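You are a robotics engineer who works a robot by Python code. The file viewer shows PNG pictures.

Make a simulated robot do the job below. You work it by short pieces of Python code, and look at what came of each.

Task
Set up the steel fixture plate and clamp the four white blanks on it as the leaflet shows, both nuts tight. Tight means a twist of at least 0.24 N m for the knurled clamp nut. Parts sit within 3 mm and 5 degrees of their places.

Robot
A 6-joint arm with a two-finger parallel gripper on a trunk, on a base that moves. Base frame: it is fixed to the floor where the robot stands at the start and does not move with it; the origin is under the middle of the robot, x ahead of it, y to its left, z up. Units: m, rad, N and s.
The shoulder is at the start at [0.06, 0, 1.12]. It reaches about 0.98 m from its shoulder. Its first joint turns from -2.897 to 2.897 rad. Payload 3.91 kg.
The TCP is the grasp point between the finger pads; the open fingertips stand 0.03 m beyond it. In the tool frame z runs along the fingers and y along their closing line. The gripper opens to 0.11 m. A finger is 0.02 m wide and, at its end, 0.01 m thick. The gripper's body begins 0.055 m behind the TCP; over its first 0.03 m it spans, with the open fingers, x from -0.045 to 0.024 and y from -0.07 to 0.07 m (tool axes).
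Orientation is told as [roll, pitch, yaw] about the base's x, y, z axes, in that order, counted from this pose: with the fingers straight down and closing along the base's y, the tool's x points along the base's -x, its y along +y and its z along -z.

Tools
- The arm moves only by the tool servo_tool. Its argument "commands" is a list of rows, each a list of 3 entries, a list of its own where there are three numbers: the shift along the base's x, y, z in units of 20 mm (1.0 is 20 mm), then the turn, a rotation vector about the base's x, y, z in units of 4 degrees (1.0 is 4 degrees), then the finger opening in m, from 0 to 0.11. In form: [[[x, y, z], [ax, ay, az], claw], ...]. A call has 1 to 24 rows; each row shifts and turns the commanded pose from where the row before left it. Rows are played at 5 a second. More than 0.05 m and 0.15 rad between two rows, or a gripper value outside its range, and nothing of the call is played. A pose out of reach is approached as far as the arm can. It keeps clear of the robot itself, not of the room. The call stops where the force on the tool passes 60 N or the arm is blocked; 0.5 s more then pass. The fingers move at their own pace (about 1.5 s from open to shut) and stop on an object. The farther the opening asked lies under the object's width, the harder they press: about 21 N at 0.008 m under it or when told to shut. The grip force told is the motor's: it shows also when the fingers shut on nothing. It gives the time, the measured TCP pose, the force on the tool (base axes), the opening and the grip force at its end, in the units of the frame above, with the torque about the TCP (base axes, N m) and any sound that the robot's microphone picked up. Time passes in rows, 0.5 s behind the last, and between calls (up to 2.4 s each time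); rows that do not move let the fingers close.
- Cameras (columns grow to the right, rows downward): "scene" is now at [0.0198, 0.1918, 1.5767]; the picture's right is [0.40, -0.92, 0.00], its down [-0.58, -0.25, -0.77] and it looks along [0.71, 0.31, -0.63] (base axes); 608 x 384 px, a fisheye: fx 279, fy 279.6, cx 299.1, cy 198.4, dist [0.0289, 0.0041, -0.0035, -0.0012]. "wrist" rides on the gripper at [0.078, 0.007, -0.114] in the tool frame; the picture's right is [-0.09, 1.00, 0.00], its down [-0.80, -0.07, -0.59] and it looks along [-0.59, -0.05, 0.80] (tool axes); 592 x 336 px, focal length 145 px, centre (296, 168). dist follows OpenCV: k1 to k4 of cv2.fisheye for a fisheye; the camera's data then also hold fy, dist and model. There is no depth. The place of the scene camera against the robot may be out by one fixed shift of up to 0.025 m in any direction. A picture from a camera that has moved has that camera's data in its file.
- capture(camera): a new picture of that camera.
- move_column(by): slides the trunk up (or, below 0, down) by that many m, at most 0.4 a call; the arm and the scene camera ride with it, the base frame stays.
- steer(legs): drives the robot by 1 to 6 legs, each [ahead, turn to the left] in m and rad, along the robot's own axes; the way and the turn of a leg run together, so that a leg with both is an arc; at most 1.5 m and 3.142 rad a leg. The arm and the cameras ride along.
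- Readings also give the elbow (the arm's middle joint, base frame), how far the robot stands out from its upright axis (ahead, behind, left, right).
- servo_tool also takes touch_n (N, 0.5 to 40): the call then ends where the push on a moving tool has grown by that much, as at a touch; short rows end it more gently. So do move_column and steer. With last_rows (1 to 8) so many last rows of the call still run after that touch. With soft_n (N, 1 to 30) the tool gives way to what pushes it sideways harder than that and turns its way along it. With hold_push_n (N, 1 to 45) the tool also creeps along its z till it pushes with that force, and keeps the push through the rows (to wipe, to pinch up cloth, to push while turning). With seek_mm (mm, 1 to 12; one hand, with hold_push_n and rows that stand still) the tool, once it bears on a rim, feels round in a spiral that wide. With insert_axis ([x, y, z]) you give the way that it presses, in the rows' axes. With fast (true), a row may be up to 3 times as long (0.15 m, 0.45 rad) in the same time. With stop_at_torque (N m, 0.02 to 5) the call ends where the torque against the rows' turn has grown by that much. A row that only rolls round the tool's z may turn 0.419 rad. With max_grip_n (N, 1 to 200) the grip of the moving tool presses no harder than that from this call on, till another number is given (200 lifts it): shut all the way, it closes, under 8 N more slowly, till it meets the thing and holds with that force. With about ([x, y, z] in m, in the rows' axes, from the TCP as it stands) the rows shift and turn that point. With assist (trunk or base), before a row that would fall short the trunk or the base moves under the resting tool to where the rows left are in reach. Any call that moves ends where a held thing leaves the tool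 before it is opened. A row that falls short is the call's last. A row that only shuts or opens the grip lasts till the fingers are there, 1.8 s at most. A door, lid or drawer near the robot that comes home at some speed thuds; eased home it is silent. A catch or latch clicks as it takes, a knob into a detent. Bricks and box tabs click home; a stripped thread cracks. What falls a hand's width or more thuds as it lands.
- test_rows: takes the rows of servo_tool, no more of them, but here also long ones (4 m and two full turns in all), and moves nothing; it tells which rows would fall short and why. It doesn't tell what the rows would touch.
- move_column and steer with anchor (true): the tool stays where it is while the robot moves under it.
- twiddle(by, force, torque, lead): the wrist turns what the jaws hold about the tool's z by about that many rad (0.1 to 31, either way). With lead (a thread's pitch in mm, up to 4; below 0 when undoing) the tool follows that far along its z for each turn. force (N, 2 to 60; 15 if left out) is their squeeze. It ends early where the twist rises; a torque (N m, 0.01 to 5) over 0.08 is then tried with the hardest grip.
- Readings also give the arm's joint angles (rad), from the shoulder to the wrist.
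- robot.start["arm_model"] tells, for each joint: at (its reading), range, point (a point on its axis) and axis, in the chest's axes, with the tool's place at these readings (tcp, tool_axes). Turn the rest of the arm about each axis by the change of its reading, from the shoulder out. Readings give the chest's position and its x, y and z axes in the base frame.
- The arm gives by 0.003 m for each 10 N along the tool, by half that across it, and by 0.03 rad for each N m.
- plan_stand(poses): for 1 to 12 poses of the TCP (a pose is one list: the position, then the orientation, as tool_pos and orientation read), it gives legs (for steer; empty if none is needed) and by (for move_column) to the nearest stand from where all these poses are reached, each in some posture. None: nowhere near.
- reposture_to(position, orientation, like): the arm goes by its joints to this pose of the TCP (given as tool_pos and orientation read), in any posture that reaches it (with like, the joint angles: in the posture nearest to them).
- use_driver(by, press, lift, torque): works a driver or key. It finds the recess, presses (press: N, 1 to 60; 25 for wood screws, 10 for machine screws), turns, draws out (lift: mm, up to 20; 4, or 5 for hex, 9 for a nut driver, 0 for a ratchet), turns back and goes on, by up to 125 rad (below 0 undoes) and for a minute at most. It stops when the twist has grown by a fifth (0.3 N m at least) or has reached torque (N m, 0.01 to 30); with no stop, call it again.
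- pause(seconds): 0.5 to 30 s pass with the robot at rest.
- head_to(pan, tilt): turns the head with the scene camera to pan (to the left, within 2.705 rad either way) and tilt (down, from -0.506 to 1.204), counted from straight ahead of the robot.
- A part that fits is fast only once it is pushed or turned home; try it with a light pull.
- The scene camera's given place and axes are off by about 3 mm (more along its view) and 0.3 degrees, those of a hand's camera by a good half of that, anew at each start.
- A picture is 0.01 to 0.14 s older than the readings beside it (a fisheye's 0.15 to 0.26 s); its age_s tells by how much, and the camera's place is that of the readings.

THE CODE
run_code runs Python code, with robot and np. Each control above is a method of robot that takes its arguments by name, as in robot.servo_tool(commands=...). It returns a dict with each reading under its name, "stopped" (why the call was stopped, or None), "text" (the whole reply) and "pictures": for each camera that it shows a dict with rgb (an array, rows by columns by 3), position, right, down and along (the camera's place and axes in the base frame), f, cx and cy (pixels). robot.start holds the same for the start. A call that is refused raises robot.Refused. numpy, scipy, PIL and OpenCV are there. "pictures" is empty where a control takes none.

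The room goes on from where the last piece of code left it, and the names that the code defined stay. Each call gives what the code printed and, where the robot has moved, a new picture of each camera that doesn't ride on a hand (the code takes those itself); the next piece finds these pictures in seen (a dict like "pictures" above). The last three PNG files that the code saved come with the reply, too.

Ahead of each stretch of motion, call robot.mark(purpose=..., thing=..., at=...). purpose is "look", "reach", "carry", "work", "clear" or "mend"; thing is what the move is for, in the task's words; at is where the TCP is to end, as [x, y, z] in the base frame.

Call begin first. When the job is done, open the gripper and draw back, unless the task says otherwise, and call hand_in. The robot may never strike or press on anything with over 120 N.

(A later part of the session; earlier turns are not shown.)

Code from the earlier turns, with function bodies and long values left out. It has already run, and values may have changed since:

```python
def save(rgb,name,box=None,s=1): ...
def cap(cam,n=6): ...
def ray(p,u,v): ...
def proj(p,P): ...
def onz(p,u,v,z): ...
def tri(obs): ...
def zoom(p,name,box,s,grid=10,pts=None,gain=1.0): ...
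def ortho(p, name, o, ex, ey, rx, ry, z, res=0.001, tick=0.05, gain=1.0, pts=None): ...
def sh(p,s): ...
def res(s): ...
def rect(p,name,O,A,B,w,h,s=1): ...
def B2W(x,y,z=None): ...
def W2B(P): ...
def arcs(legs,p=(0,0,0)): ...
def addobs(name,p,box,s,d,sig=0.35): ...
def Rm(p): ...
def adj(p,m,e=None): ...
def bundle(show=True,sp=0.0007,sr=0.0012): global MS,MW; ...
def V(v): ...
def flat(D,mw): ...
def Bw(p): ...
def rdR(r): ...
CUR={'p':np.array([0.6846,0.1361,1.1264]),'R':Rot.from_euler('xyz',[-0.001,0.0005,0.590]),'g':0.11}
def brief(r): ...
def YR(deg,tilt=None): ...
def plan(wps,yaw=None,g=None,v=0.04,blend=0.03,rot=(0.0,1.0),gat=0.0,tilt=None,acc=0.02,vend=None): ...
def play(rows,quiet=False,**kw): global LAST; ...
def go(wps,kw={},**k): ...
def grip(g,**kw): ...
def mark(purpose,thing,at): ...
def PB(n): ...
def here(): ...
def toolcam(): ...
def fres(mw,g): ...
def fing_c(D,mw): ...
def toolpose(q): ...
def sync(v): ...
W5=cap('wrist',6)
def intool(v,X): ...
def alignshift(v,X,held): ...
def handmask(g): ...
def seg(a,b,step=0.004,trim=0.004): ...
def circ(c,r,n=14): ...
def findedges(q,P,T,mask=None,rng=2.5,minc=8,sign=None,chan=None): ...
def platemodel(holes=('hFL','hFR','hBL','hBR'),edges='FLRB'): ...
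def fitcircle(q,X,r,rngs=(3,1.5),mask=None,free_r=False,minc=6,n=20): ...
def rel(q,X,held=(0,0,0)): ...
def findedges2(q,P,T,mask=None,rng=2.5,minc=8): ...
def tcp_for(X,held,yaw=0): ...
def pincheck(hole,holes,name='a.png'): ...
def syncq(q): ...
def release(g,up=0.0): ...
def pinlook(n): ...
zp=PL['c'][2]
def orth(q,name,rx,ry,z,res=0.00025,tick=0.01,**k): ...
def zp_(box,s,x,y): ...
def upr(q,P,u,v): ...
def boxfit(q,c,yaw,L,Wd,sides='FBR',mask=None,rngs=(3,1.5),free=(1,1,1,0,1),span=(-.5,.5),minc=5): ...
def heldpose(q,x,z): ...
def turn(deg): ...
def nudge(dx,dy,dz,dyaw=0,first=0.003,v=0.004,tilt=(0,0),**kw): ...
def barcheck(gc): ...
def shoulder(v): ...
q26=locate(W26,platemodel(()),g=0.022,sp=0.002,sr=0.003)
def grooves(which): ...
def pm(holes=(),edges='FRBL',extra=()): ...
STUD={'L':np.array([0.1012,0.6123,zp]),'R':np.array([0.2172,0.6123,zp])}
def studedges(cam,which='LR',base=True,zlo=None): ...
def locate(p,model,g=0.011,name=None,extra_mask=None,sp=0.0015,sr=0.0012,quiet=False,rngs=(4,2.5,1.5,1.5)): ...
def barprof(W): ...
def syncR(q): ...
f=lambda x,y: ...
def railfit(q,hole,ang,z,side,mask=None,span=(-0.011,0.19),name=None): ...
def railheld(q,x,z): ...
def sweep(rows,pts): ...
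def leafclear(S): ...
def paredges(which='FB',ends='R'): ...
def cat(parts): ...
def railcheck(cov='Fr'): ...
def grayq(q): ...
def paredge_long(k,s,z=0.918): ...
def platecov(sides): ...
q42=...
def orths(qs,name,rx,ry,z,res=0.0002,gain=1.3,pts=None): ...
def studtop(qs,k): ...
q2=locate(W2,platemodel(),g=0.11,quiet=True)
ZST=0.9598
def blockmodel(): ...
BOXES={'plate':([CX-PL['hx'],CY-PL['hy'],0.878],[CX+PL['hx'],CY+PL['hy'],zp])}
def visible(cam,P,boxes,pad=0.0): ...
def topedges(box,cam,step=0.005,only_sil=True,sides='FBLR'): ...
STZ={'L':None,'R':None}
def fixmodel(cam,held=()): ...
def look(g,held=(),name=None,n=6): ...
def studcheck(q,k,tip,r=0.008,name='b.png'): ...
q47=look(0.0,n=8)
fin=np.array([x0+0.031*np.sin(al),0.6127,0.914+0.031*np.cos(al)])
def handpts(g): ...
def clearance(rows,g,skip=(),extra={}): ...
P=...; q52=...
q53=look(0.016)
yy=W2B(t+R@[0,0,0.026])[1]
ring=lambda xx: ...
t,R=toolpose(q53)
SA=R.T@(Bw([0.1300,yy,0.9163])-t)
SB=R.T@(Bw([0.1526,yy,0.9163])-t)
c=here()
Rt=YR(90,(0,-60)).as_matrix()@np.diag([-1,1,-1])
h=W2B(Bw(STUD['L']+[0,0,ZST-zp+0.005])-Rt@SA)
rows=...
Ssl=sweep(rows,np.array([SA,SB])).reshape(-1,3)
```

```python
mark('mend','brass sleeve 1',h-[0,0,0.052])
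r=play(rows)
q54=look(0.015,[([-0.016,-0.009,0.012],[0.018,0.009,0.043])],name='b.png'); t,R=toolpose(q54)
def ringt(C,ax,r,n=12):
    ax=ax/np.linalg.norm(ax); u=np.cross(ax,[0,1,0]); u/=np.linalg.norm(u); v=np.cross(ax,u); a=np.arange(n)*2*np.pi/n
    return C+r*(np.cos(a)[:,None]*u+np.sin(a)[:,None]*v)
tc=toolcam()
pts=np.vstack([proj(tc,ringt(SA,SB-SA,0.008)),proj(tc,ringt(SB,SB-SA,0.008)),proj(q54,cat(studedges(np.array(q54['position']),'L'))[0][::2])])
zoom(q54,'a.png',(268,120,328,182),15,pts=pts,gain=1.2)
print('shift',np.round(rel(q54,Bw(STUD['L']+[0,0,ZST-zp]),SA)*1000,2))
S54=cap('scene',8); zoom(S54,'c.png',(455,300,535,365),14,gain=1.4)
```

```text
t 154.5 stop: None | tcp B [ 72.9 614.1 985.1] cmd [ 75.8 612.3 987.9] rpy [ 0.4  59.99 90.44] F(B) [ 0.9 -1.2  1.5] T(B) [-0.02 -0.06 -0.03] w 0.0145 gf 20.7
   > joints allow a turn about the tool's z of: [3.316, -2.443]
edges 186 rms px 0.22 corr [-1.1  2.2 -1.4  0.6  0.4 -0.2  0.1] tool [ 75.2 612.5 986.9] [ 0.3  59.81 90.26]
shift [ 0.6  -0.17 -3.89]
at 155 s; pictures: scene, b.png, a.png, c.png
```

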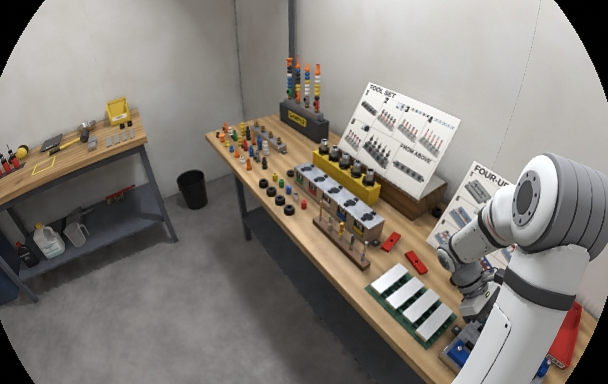

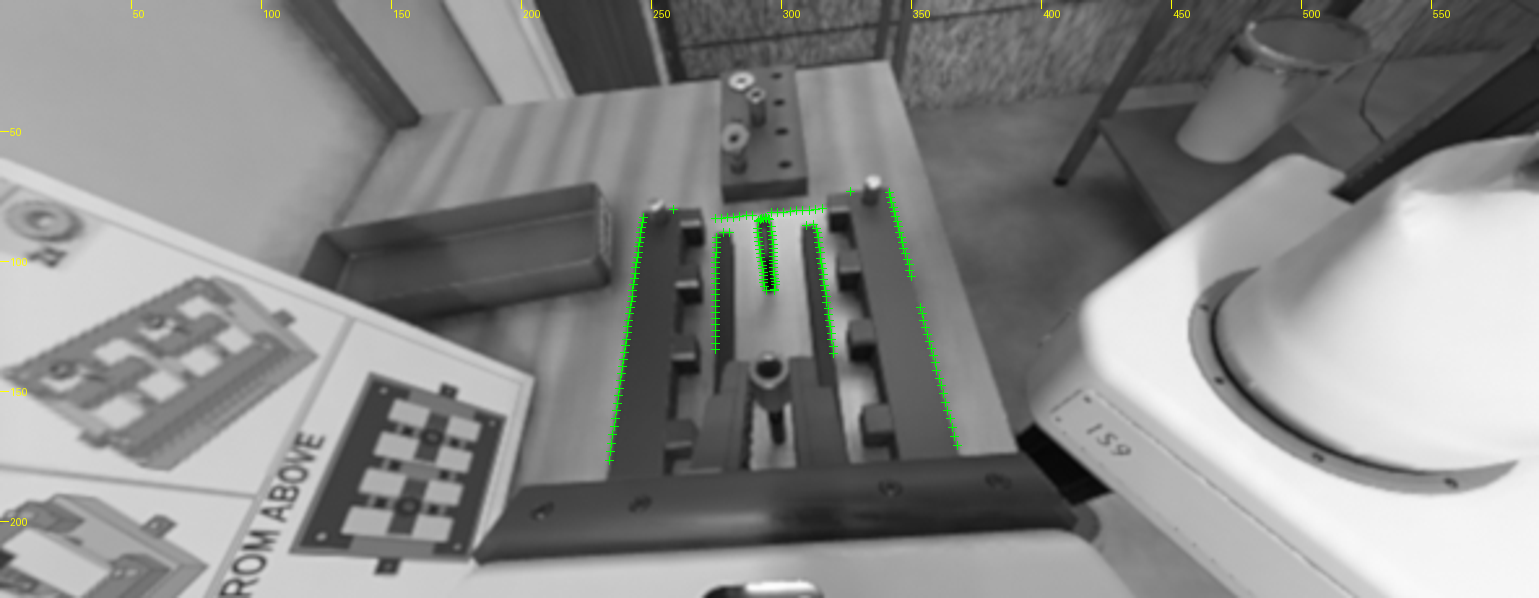

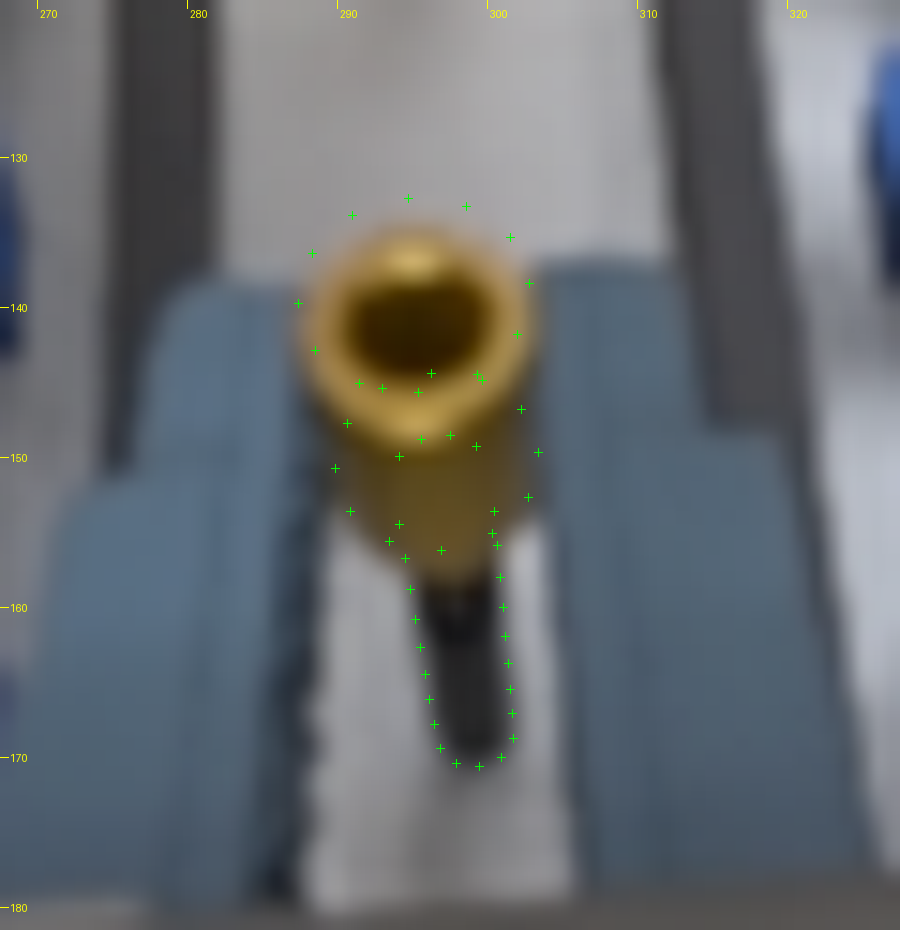

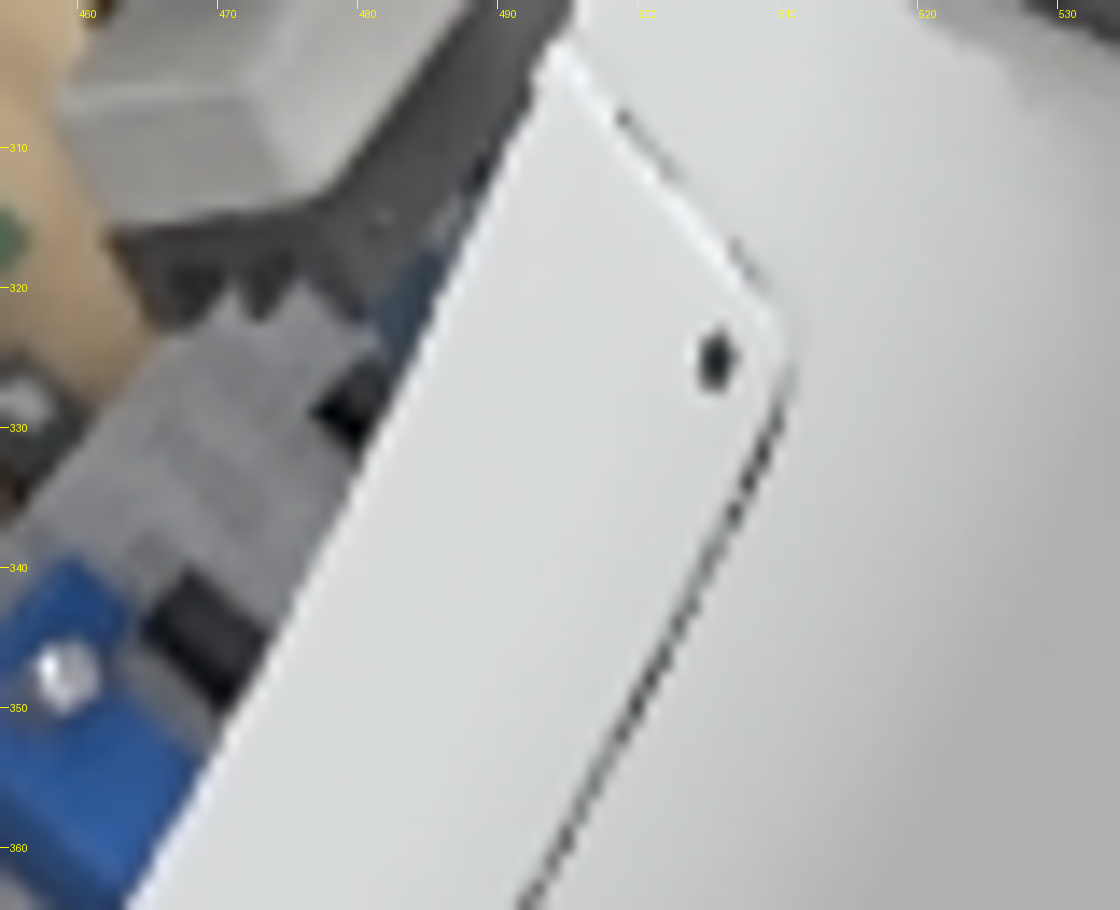

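```python
ax=(SB-SA)/np.linalg.norm(SB-SA); t,R=toolpose(q54)
corr=R.T@Bw([-0.0014,0,-0.0022]); SA2=SA+corr; SB2=SB+corr
print(proj(tc,SB2),proj(tc,ringt(SA2,ax,0.008))[:,1].max())
syncq(q54); syncR(q54); d=rel(q54,Bw(STUD['L']+[0,0,ZST-zp]),SA2); print(d)
dz=d[2]-(ZST-zp)+0.006
rows=[[[float(a) for a in Bw([d[0],0.0001,0])/0.02],[0,0,0],0.0]]+[[[0,0,-0.002/0.02],[0,0,0],0.0]]*3
n=int(np.ceil((-dz-0.006)/0.004)); rows+=[[[0,0,float((dz+0.006)/n/0.02)],[0,0,0],0.0]]*n
clearance(rows,0.022,skip=('studL',),extra={'blanks':([-0.25,0.5,0.878],[-0.01,0.66,0.912])})
r=play(rows,touch_n=3)
q55=look(0.015,[([-0.016,-0.009,0.012],[0.018,0.009,0.043])]); t,R=toolpose(q55)
print('sleeve bottom',np.round(W2B(t+R@SA2)*1000,1))
zoom(q55,'a.png',(268,110,328,182),13,gain=1.2)
```

```text
[295.29556259 141.40228502] 158.11691740695386
[ 0.00199518 -0.0001676  -0.00169319]
{'parB': 3.1, 'parF': 3.8, 'plate': 8.1, 'toothB-1': 21.8, 'toothF-1': 22.3} lowest 916.2 leaflet 143
t 156.6 stop: stopped in row 8: the force on the tool changed by as much as was asked; the commanded pose now lies on the row's line, as far along as the tool got | tcp B [ 76.3 614.6 973.6] cmd [ 76.3 614.6 973.6] rpy [ 0.57 59.82 90.61] F(B) [-0.5  0.1  0.2] T(B) [ 0.   -0.04 -0.01] w 0.0145 gf 20.7
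   > joints allow a turn about the tool's z of: [3.316, -2.443]
   > stopped in row 8: the force on the tool changed by as much as was asked; the commanded pose now lies on the row's line, as far along as the tool got
edges 200 rms px 0.2 corr [-1.7  1.3 -1.  -0.1  0.2 -0.3  0. ] tool [ 75.7 612.3 973.5] [ 0.28 59.69 90.37]
sleeve bottom [ 99.5 612.3 948.1]
at 157 s; pictures: scene, a.png
```

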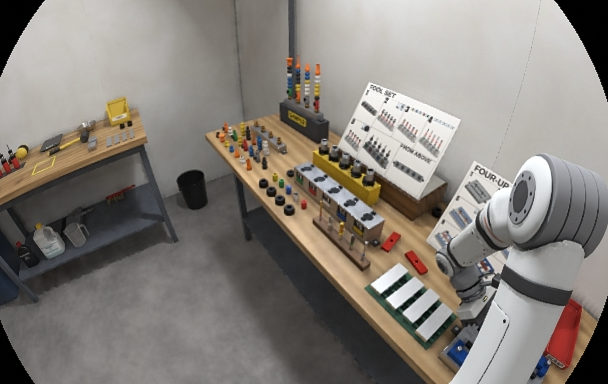

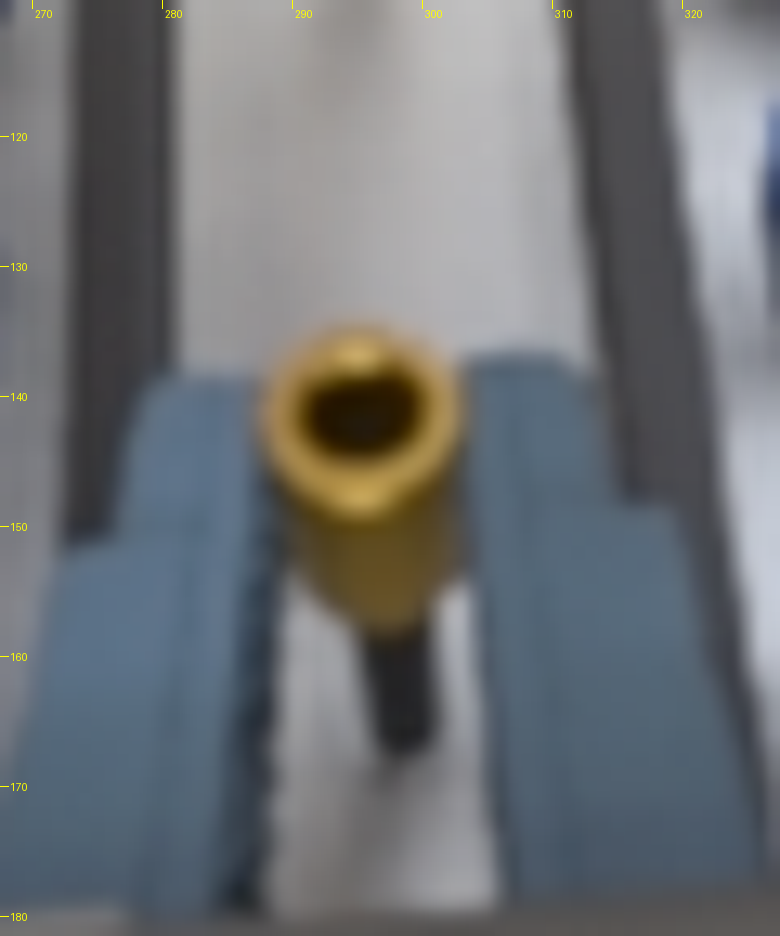

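```python
syncq(q55); syncR(q55)
r=nudge(0.0006,0,-0.036,0,first=0.002,v=0.004,touch_n=7)
q56=look(0.015,[([-0.016,-0.009,0.012],[0.018,0.009,0.043])]); t,R=toolpose(q56)
print('sleeve bottom',np.round(W2B(t+R@SA2)*1000,1))
zoom(q56,'a.png',(268,100,328,182),12,gain=1.2)
```

```text
t 158.0 stop: stopped in row 5: the force on the tool changed by as much as was asked; the commanded pose now lies on the row's line, as far along as the tool got | tcp B [ 75.7 613.3 964.3] cmd [ 75.7 613.3 964.3] rpy [ 0.69 59.76 90.73] F(B) [-1.8 -2.5 -0.5] T(B) [-0.07  0.04 -0.02] w 0.0145 gf 21.7
   > joints allow a turn about the tool's z of: [3.316, -2.618]
   > stopped in row 5: the force on the tool changed by as much as was asked; the commanded pose now lies on the row's line, as far along as the tool got
edges 202 rms px 0.18 corr [-1.2  2.3 -0.7 -0.1  0.  -0.4 -0. ] tool [ 75.2 612.3 964.9] [ 0.53 59.78 90.46]
sleeve bottom [ 99.  612.2 939.5]
at 158 s; pictures: scene, a.png
```

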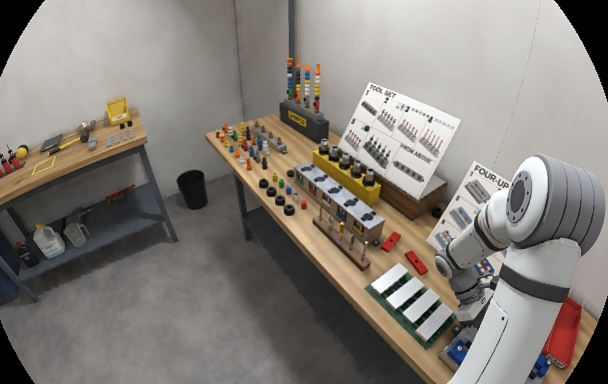

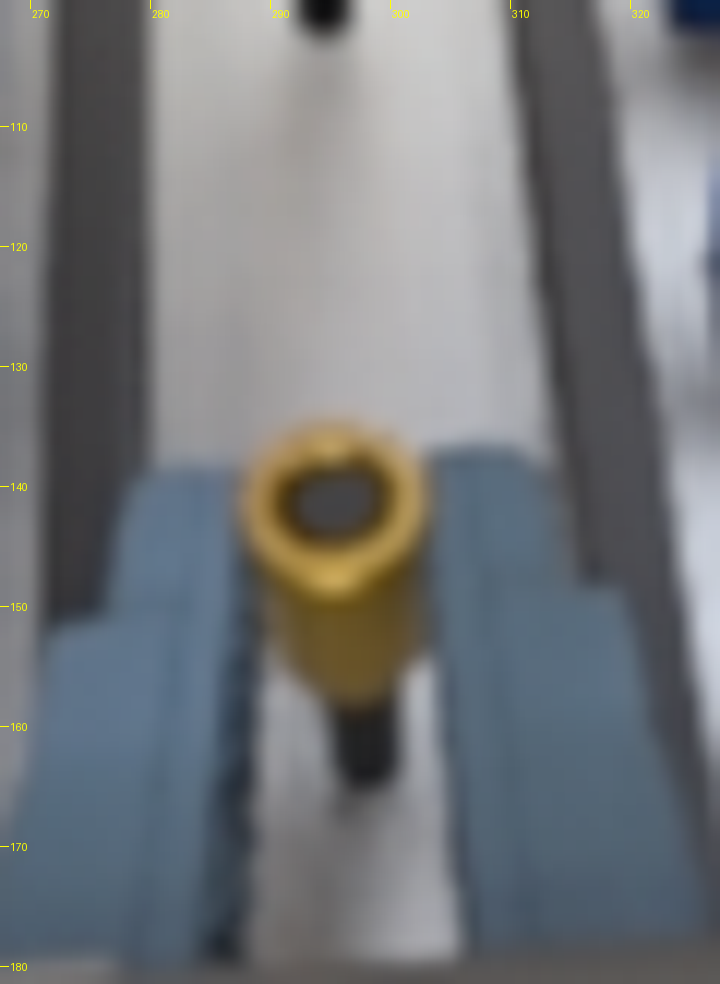

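```python
syncq(q56); syncR(q56)
r=nudge(-0.0010,-0.0007,-0.0275,0,first=0.001,v=0.004,touch_n=8)
q57=look(0.015,[([-0.016,-0.009,0.012],[0.018,0.009,0.043])]); t,R=toolpose(q57)
print('sleeve bottom',np.round(W2B(t+R@SA2)*1000,1))
zoom(q57,'a.png',(268,100,328,182),12,gain=1.2)
```

```text
t 160.1 stop: None | tcp B [ 76.7 612.2 938.7] cmd [ 74.2 611.6 937.4] rpy [ 0.46 59.76 90.61] F(B) [-0.3 -0.1 -0.4] T(B) [-0.01 -0.02 -0.01] w 0.0145 gf 20.6
   > joints allow a turn about the tool's z of: [3.316, -2.618]
edges 231 rms px 0.26 corr [-1.2  2.3  0.  -0.1 -0.1 -0.6 -0. ] tool [ 76.  611.8 938.8] [ 0.3  59.64 90.46]
sleeve bottom [ 99.8 611.8 913.3]
at 160 s; pictures: scene, a.png
```

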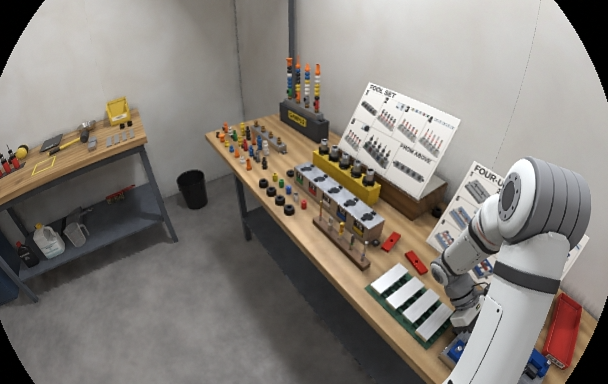

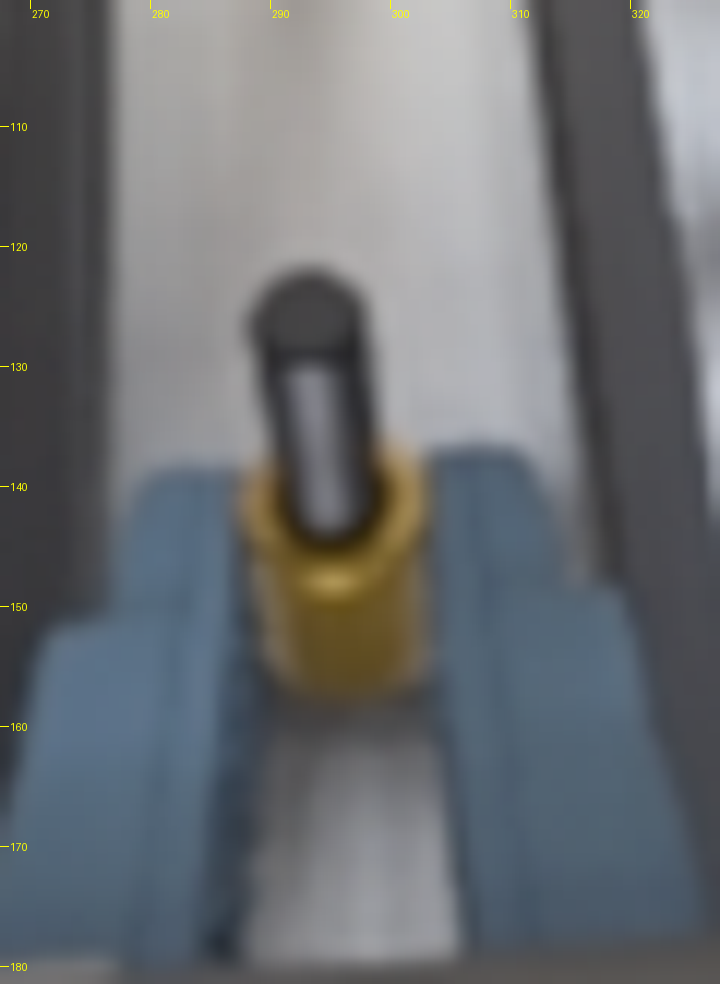

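```python
syncq(q57); syncR(q57)
r=nudge(0,0,-0.005,0,first=0.0015,v=0.0015,touch_n=3)
if r['stopped']: CUR['p']=CUR['p']+(toolpose(q57)[0]-np.array([*Bw([0.0767,0.6122,0.9387])]))
c=here()
mark('clear','brass sleeve 1',[c[0],c[1],1.01])
release(0.023)
for k in 'L': STZ[k]=zp+0.0226; BOXES['sleeve'+k]=(STUD[k]+[-0.008,-0.008,0],STUD[k]+[0.008,0.008,0.0226])
b=np.array([0.4416,0.6139,0.9206])
rows=plan([[c[0],c[1],1.025],[b[0],b[1]-0.001,1.025],b+[0,-0.001,0.044]],yaw=0,g=0.027,blend=0.03,rot=(0.14,0.88),v=0.036,acc=0.012,vend=0.012,gat=0.2)
print(len(rows),robot.test_rows(commands=rows[:24])['text'])
if clearance(rows,0.023,skip=('sleeveL',))>0.0005:
    mark('reach','brass sleeve 2',b+[0,0,0.016])
    play(rows)
    W58=cap('wrist',6); q58=locate(W58,blockmodel(),g=0.027)
    X,rr,E=fitcircle(grayq(q58),Bw(b),0.005,rngs=(1.5,1),free_r=True); d=rel(q58,X); print(np.round(W2B(X)*1000,1),rr,np.round(d*1000,1))
    zoom(q58,'a.png',(230,95,380,185),10,pts=E,gain=1.3)
    S=cap('scene',6); zoom(S,'c.png',(430,300,560,384),8,gain=1.4)
```

```text
t 161.5 stop: stopped in row 4: the force on the tool changed by as much as was asked; the commanded pose now lies on the row's line, as far along as the tool got | tcp B [ 76.  613.8 935.5] cmd [ 76.  613.8 935.5] rpy [ 0.4  59.87 90.67] F(B) [1.  0.3 1.2] T(B) [-0.   -0.04  0.02] w 0.0145 gf 21.4
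   > joints allow a turn about the tool's z of: [3.316, -2.618]
   > stopped in row 4: the force on the tool changed by as much as was asked; the commanded pose now lies on the row's line, as far along as the tool got
20 every row is in reach
{'parB': 1.7, 'parF': 4.2, 'plate': 5.8, 'studL': 6.3, 'toothB-2': 20.4} lowest 913.9 leaflet 141
t 166.5 stop: None | tcp B [442.2 611.7 964.7] cmd [441.6 612.9 964.6] rpy [-0.17  0.11  0.14] F(B) [-0.5 -0.   0.2] T(B) [0.04 0.02 0.01] w 0.0271 gf 0.1
   > joints allow a turn about the tool's z of: [3.665, -2.269]
edges 56 rms px 0.12 corr [-1.7 -0.1  1.  -0.1  0.   0.3  0.2] tool [443.1 610.7 966.6] [-0.07  0.08  0.01]
[441.4 613.1 920.6] 0.004861043978647108 [ -1.7   2.4 -46. ]
at 166 s; pictures: scene, a.png, c.png
```

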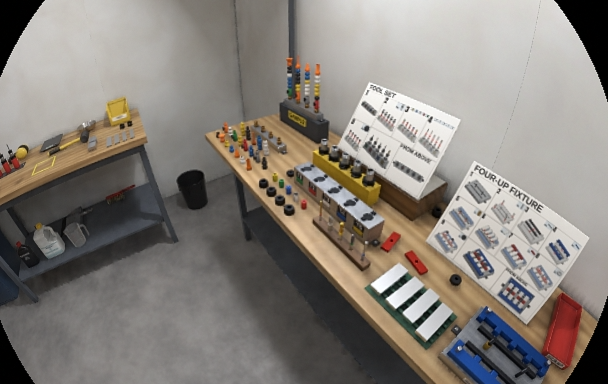

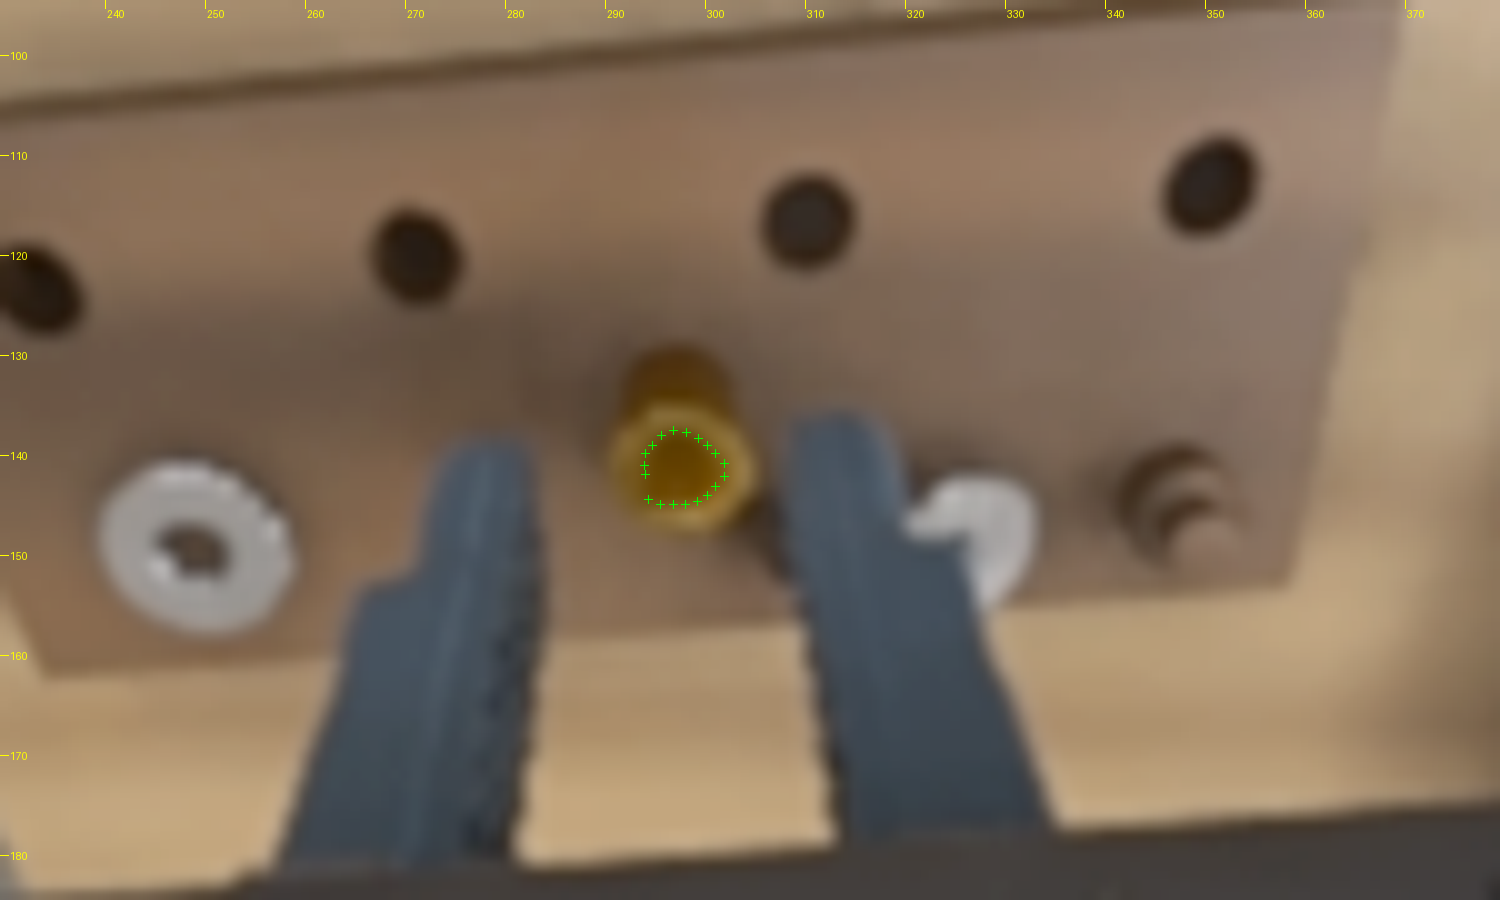

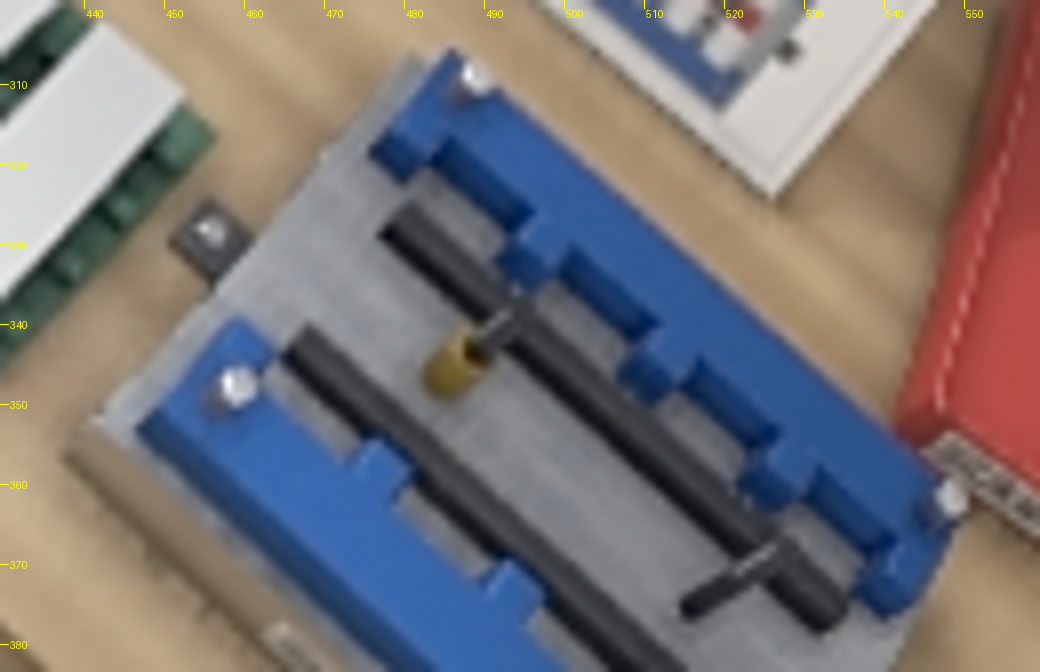

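```python
syncq(q58); syncR(q58); c=here()
go([c+[d[0],d[1]-0.001,-0.012],c+[d[0],d[1]-0.001,d[2]+0.015]],v=0.012,acc=0.008,vend=0.005,blend=0.005,yaw=0)
grip(0.0)
W59=cap('wrist',6); q59=locate(W59,blockmodel(),g=0.016)
t,R=toolpose(q59); SL=R.T@(X-t); print('old place in tool',np.round(SL*1000,2))
X2,rr,E=fitcircle(grayq(q59),X,0.005,rngs=(1.5,1),free_r=True); print('sleeve top in tool',np.round(R.T@(X2-t)*1000,2),rr)
SL[1]=0; tip=SL+[0,0,0.0226]
zoom(q59,'c.png',(270,120,325,170),14,pts=np.vstack([proj(tc,ringt(SL,np.array([0,0,1.]),0.008)),proj(tc,ringt(tip,np.array([0,0,1.]),0.008))]),gain=1.4)
syncq(q59); syncR(q59); c=here()
h=tcp_for(Bw(STUD['R']+[0,0,ZST-zp+0.004]),tip)
mark('carry','brass sleeve 2',h-[0,0,0.056])
r=go([[c[0],c[1],1.018],[h[0],h[1],1.018],h],yaw=0,blend=0.02,v=0.026,acc=0.009,vend=0.007)
SLB=[([-0.009,-0.009,0.014],[0.009,0.009,0.039])]
q60=look(0.016,SLB,'a.png')
d=studcheck(q60,'R',tip)
```

```text
t 167.8 stop: None | tcp B [438.7 613.9 932.6] cmd [441.4 612.1 935.6] rpy [-0.17  0.23  0.14] F(B) [-1.4 -0.7  0.7] T(B) [-0.02  0.04 -0.01] w 0.0271 gf 0.0
   > joints allow a turn about the tool's z of: [3.665, -2.269]
t 168.6 stop: None | tcp B [438.7 613.9 932.3] cmd [441.4 612.1 935.6] rpy [-0.06  0.23  0.14] F(B) [ 0.   0.6 -0.3] T(B) [ 0.02 -0.01 -0.05] w 0.0151 gf 21.0
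   > mean force: [-0.02, 0.07, 0.46]
   > joints allow a turn about the tool's z of: [3.665, -2.269]
edges 54 rms px 0.11 corr [-0.9 -0.2  0.7 -0.1 -0.1  0.3  0.1] tool [441.  612.1 935.3] [-0.    0.    0.06]
old place in tool [-0.99 -0.32 14.71]
sleeve top in tool [-1.36  0.06 14.71] 0.0056685003909002635
t 172.1 stop: None | tcp B [215.5 613.2 998.7] cmd [ 217.2  611.2 1001.1] rpy [-0.06  0.23  0.14] F(B) [ 0.6 -0.4  0.8] T(B) [ 0.05  0.02 -0.02] w 0.0151 gf 20.8
   > joints allow a turn about the tool's z of: [3.142, -2.793]
edges 293 rms px 0.24 corr [ 0.3  0.  -0.5 -0.3 -0.2  0.6  0. ] tool [ 218.   611.8 1000. ] [-0.08  0.03  0.02]
shift needed [-0.85 -0.54 -2.88]
at 172 s; pictures: scene, c.png, a.png, b.png
```

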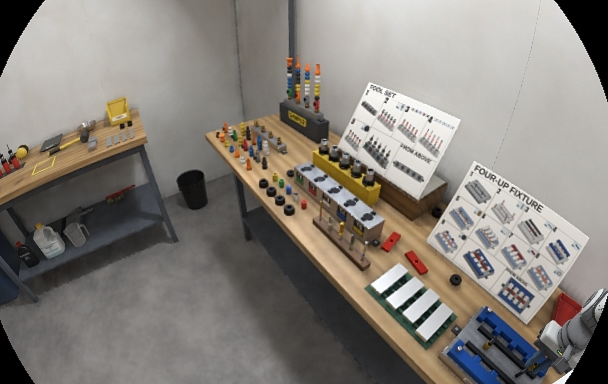

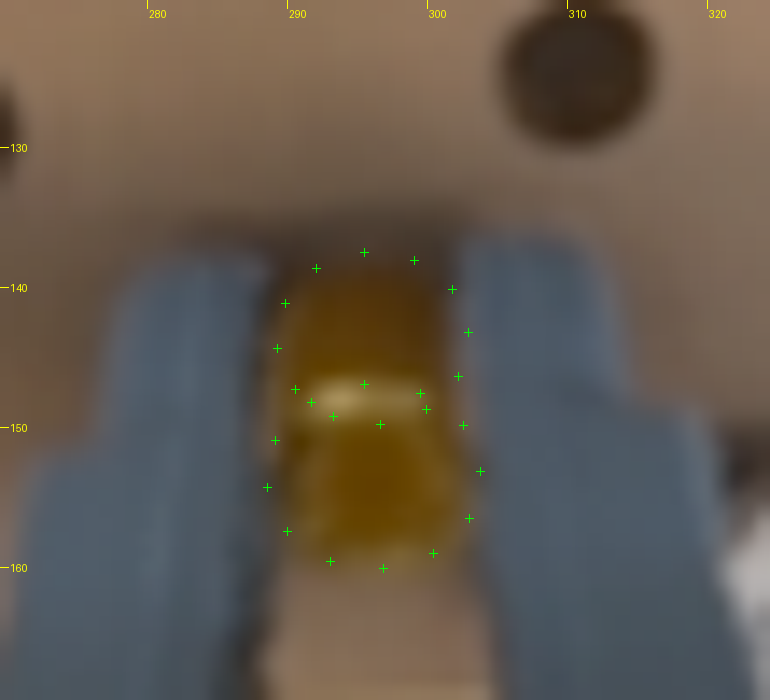

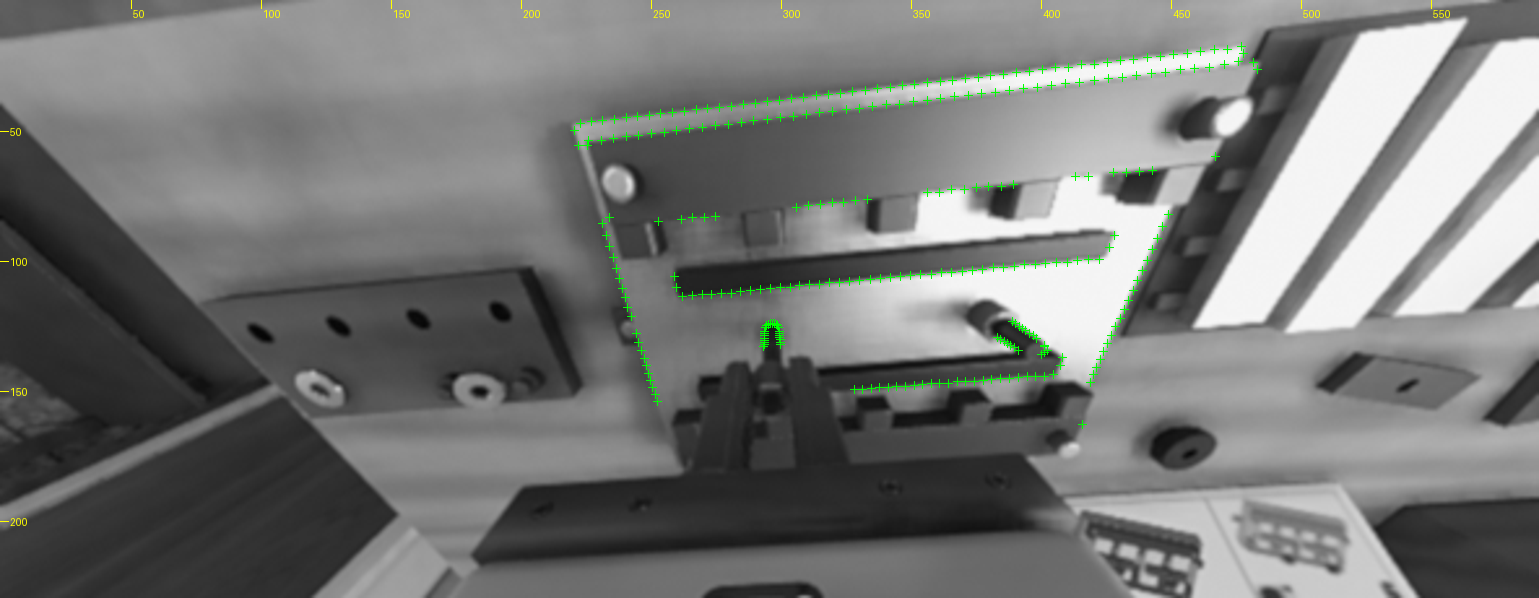

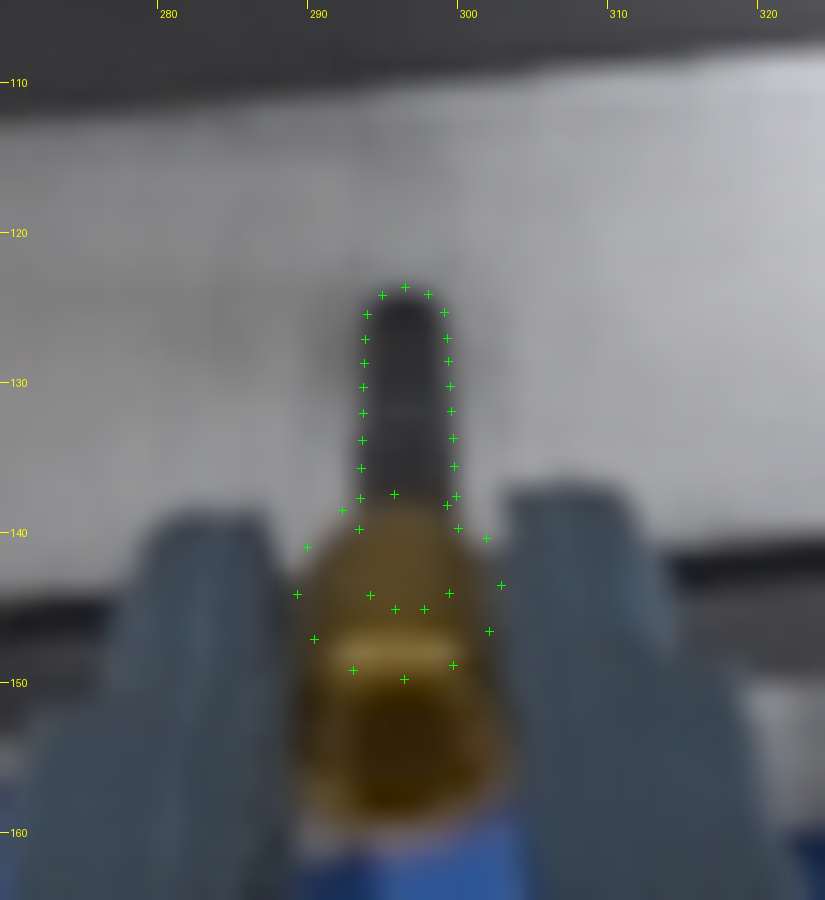

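```python
syncq(q60); syncR(q60)
r=nudge(-0.0008,-0.0008,-0.060,0,first=0.001,v=0.004,touch_n=6)
q61=look(0.016,SLB); t,R=toolpose(q61); print('sleeve bottom',np.round(W2B(t+R@tip)*1000,1))
zoom(q61,'a.png',(268,110,328,182),12,gain=1.3)
```

```text
t 175.9 stop: stopped in row 16: the force on the tool changed by as much as was asked; the commanded pose now lies on the row's line, as far along as the tool got | tcp B [215.7 611.7 945.1] cmd [215.7 611.7 945.1] rpy [-0.06  0.23  0.14] F(B) [-0.3 -0.1  0.2] T(B) [ 0.    0.02 -0.01] w 0.0151 gf 21.1
   > joints allow a turn about the tool's z of: [3.142, -2.793]
   > stopped in row 16: the force on the tool changed by as much as was asked; the commanded pose now lies on the row's line, as far along as the tool got
edges 228 rms px 0.22 corr [ 1.6 -0.2 -0.3  0.3 -0.4 -0.  -0.1] tool [217.3 610.9 945.4] [-0.11  0.13  0.06]
sleeve bottom [217.4 611.8 908.1]
at 176 s; pictures: scene, a.png
```

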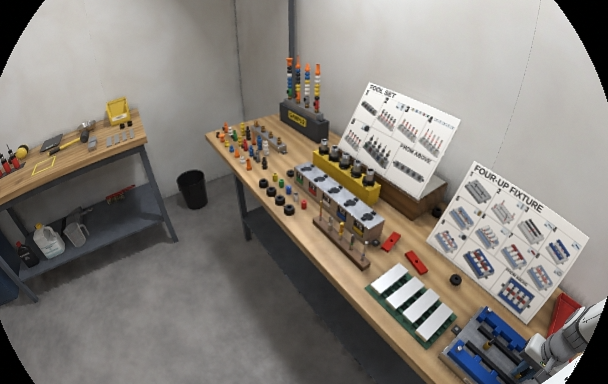

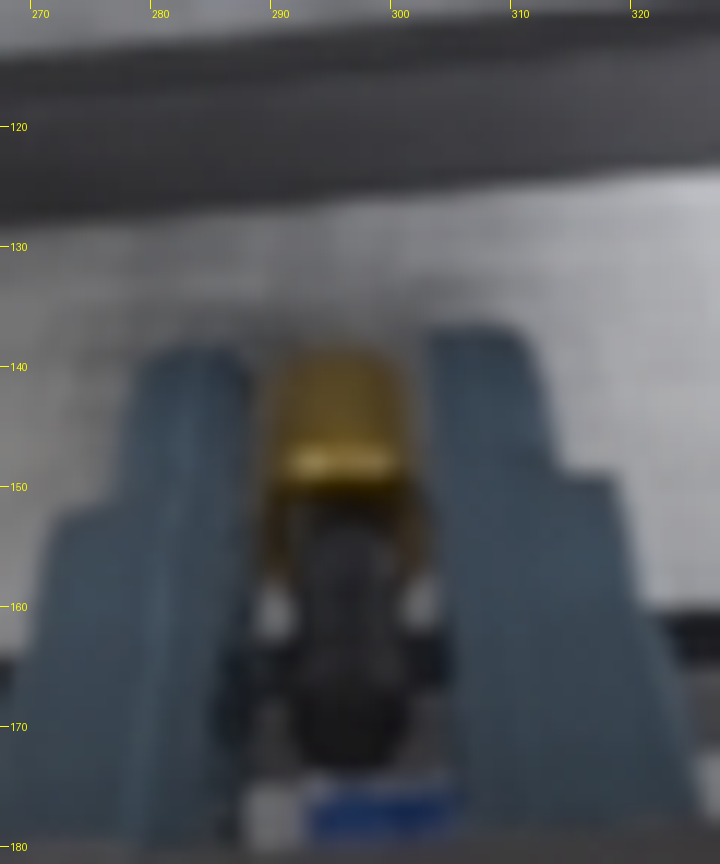

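```python
STZ['R']=zp+0.0226; BOXES['sleeveR']=(STUD['R']+[-0.008,-0.008,0],STUD['R']+[0.008,0.008,0.0226])
q5=locate(W5,platemodel(('hFR',)),quiet=True)
orths([q5,q47,q26,q2],'a.png',(-0.26,0.03),(0.50,0.67),0.905,res=0.00038,gain=1.0)
```

```text
at 176 s; pictures: a.png
```

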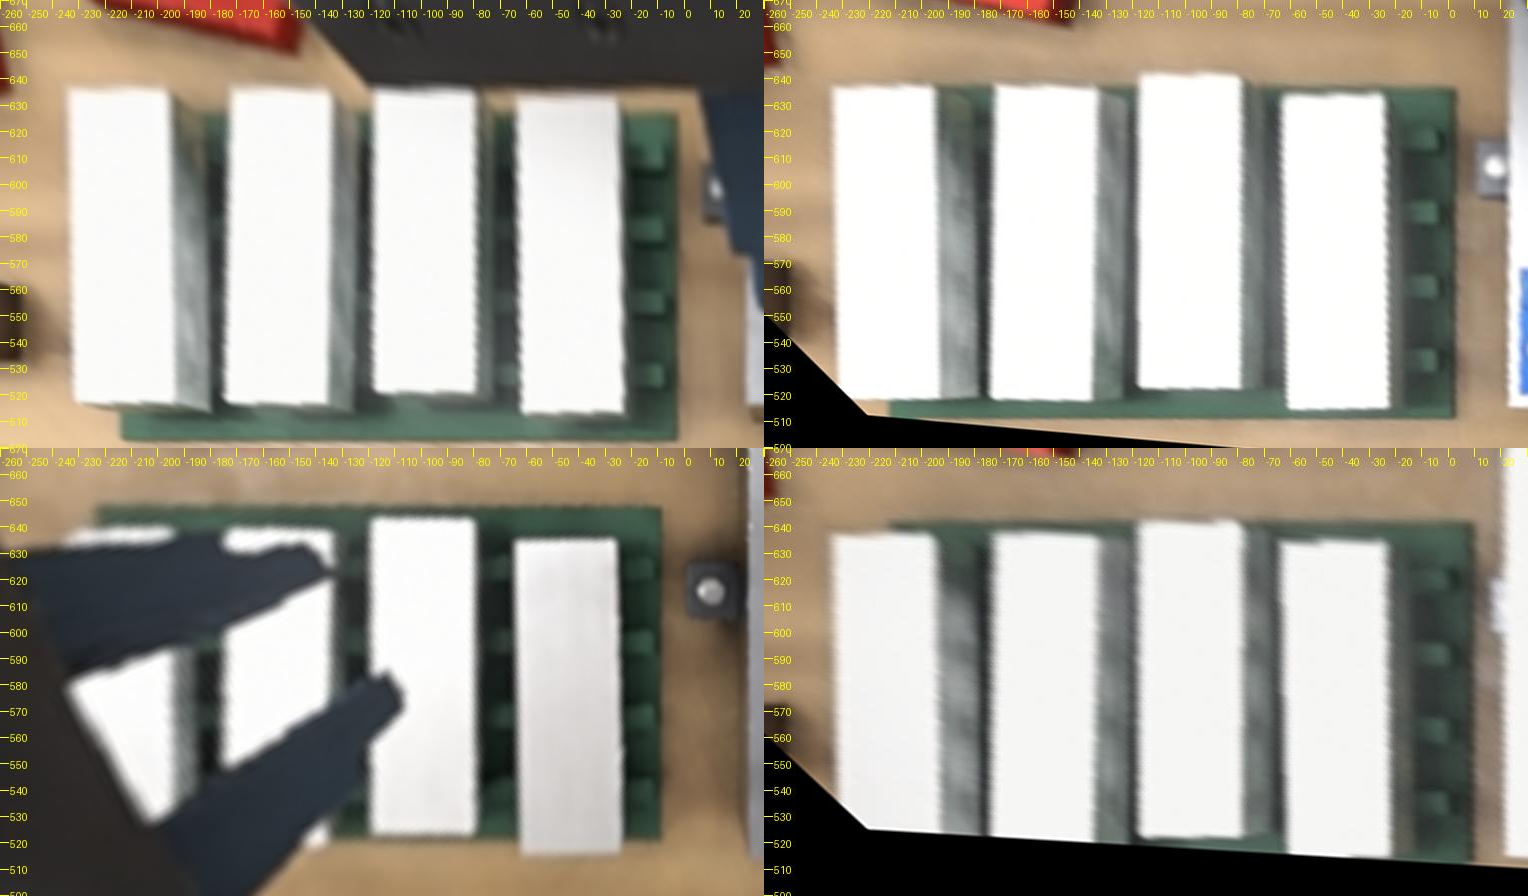

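```python
BL=[(-0.0437,0.5755,1.0),(-0.0985,0.5828,0.0),(-0.1560,0.5778,-0.8),(-0.2145,0.5778,1.0)]
for q,nm in((q26,'q26'),(q5,'q5'),(q47,'q47'),(q60,'q60')):
    print(nm)
    for bx,by,ba in BL[:2]: boxfit(grayq(q),[bx,by,0.9045],90+ba,0.120,0.039,sides='FBLR',free=(1,1,1,1,1),mask=handmask(0.022))
orth(q47,'a.png',(0.02,0.18),(0.535,0.69),0.928,res=0.00013,gain=1.2);
orth(q42,'b.png',(0.14,0.30),(0.535,0.69),0.928,res=0.00013,gain=1.2);
```

```text
q26
box [-44.14 575.51] yaw 91.07 L,W [119.6  39.3] n 106 rms 0.08
box [-99.54 583.5 ] yaw 90.17 L,W [119.8  39.8] n 83 rms 0.06
q5
box [-43.76 573.59] yaw 90.97 L,W [120.1  39.2] n 83 rms 0.14
box [-99.22 581.28] yaw 90.0 L,W [120.1  39.2] n 82 rms 0.09
q47
box [-43.32 574.43] yaw 90.9 L,W [119.5  39.1] n 106 rms 0.12
box [-98.8  582.29] yaw 89.84 L,W [119.7  39.2] n 106 rms 0.1
q60
box [-41.62 574.41] yaw 91.05 L,W [118.9  38.7] n 106 rms 0.07
box [-96.86 582.09] yaw 90.16 L,W [118.9  38.6] n 84 rms 0.1
at 176 s; pictures: a.png, b.png
```

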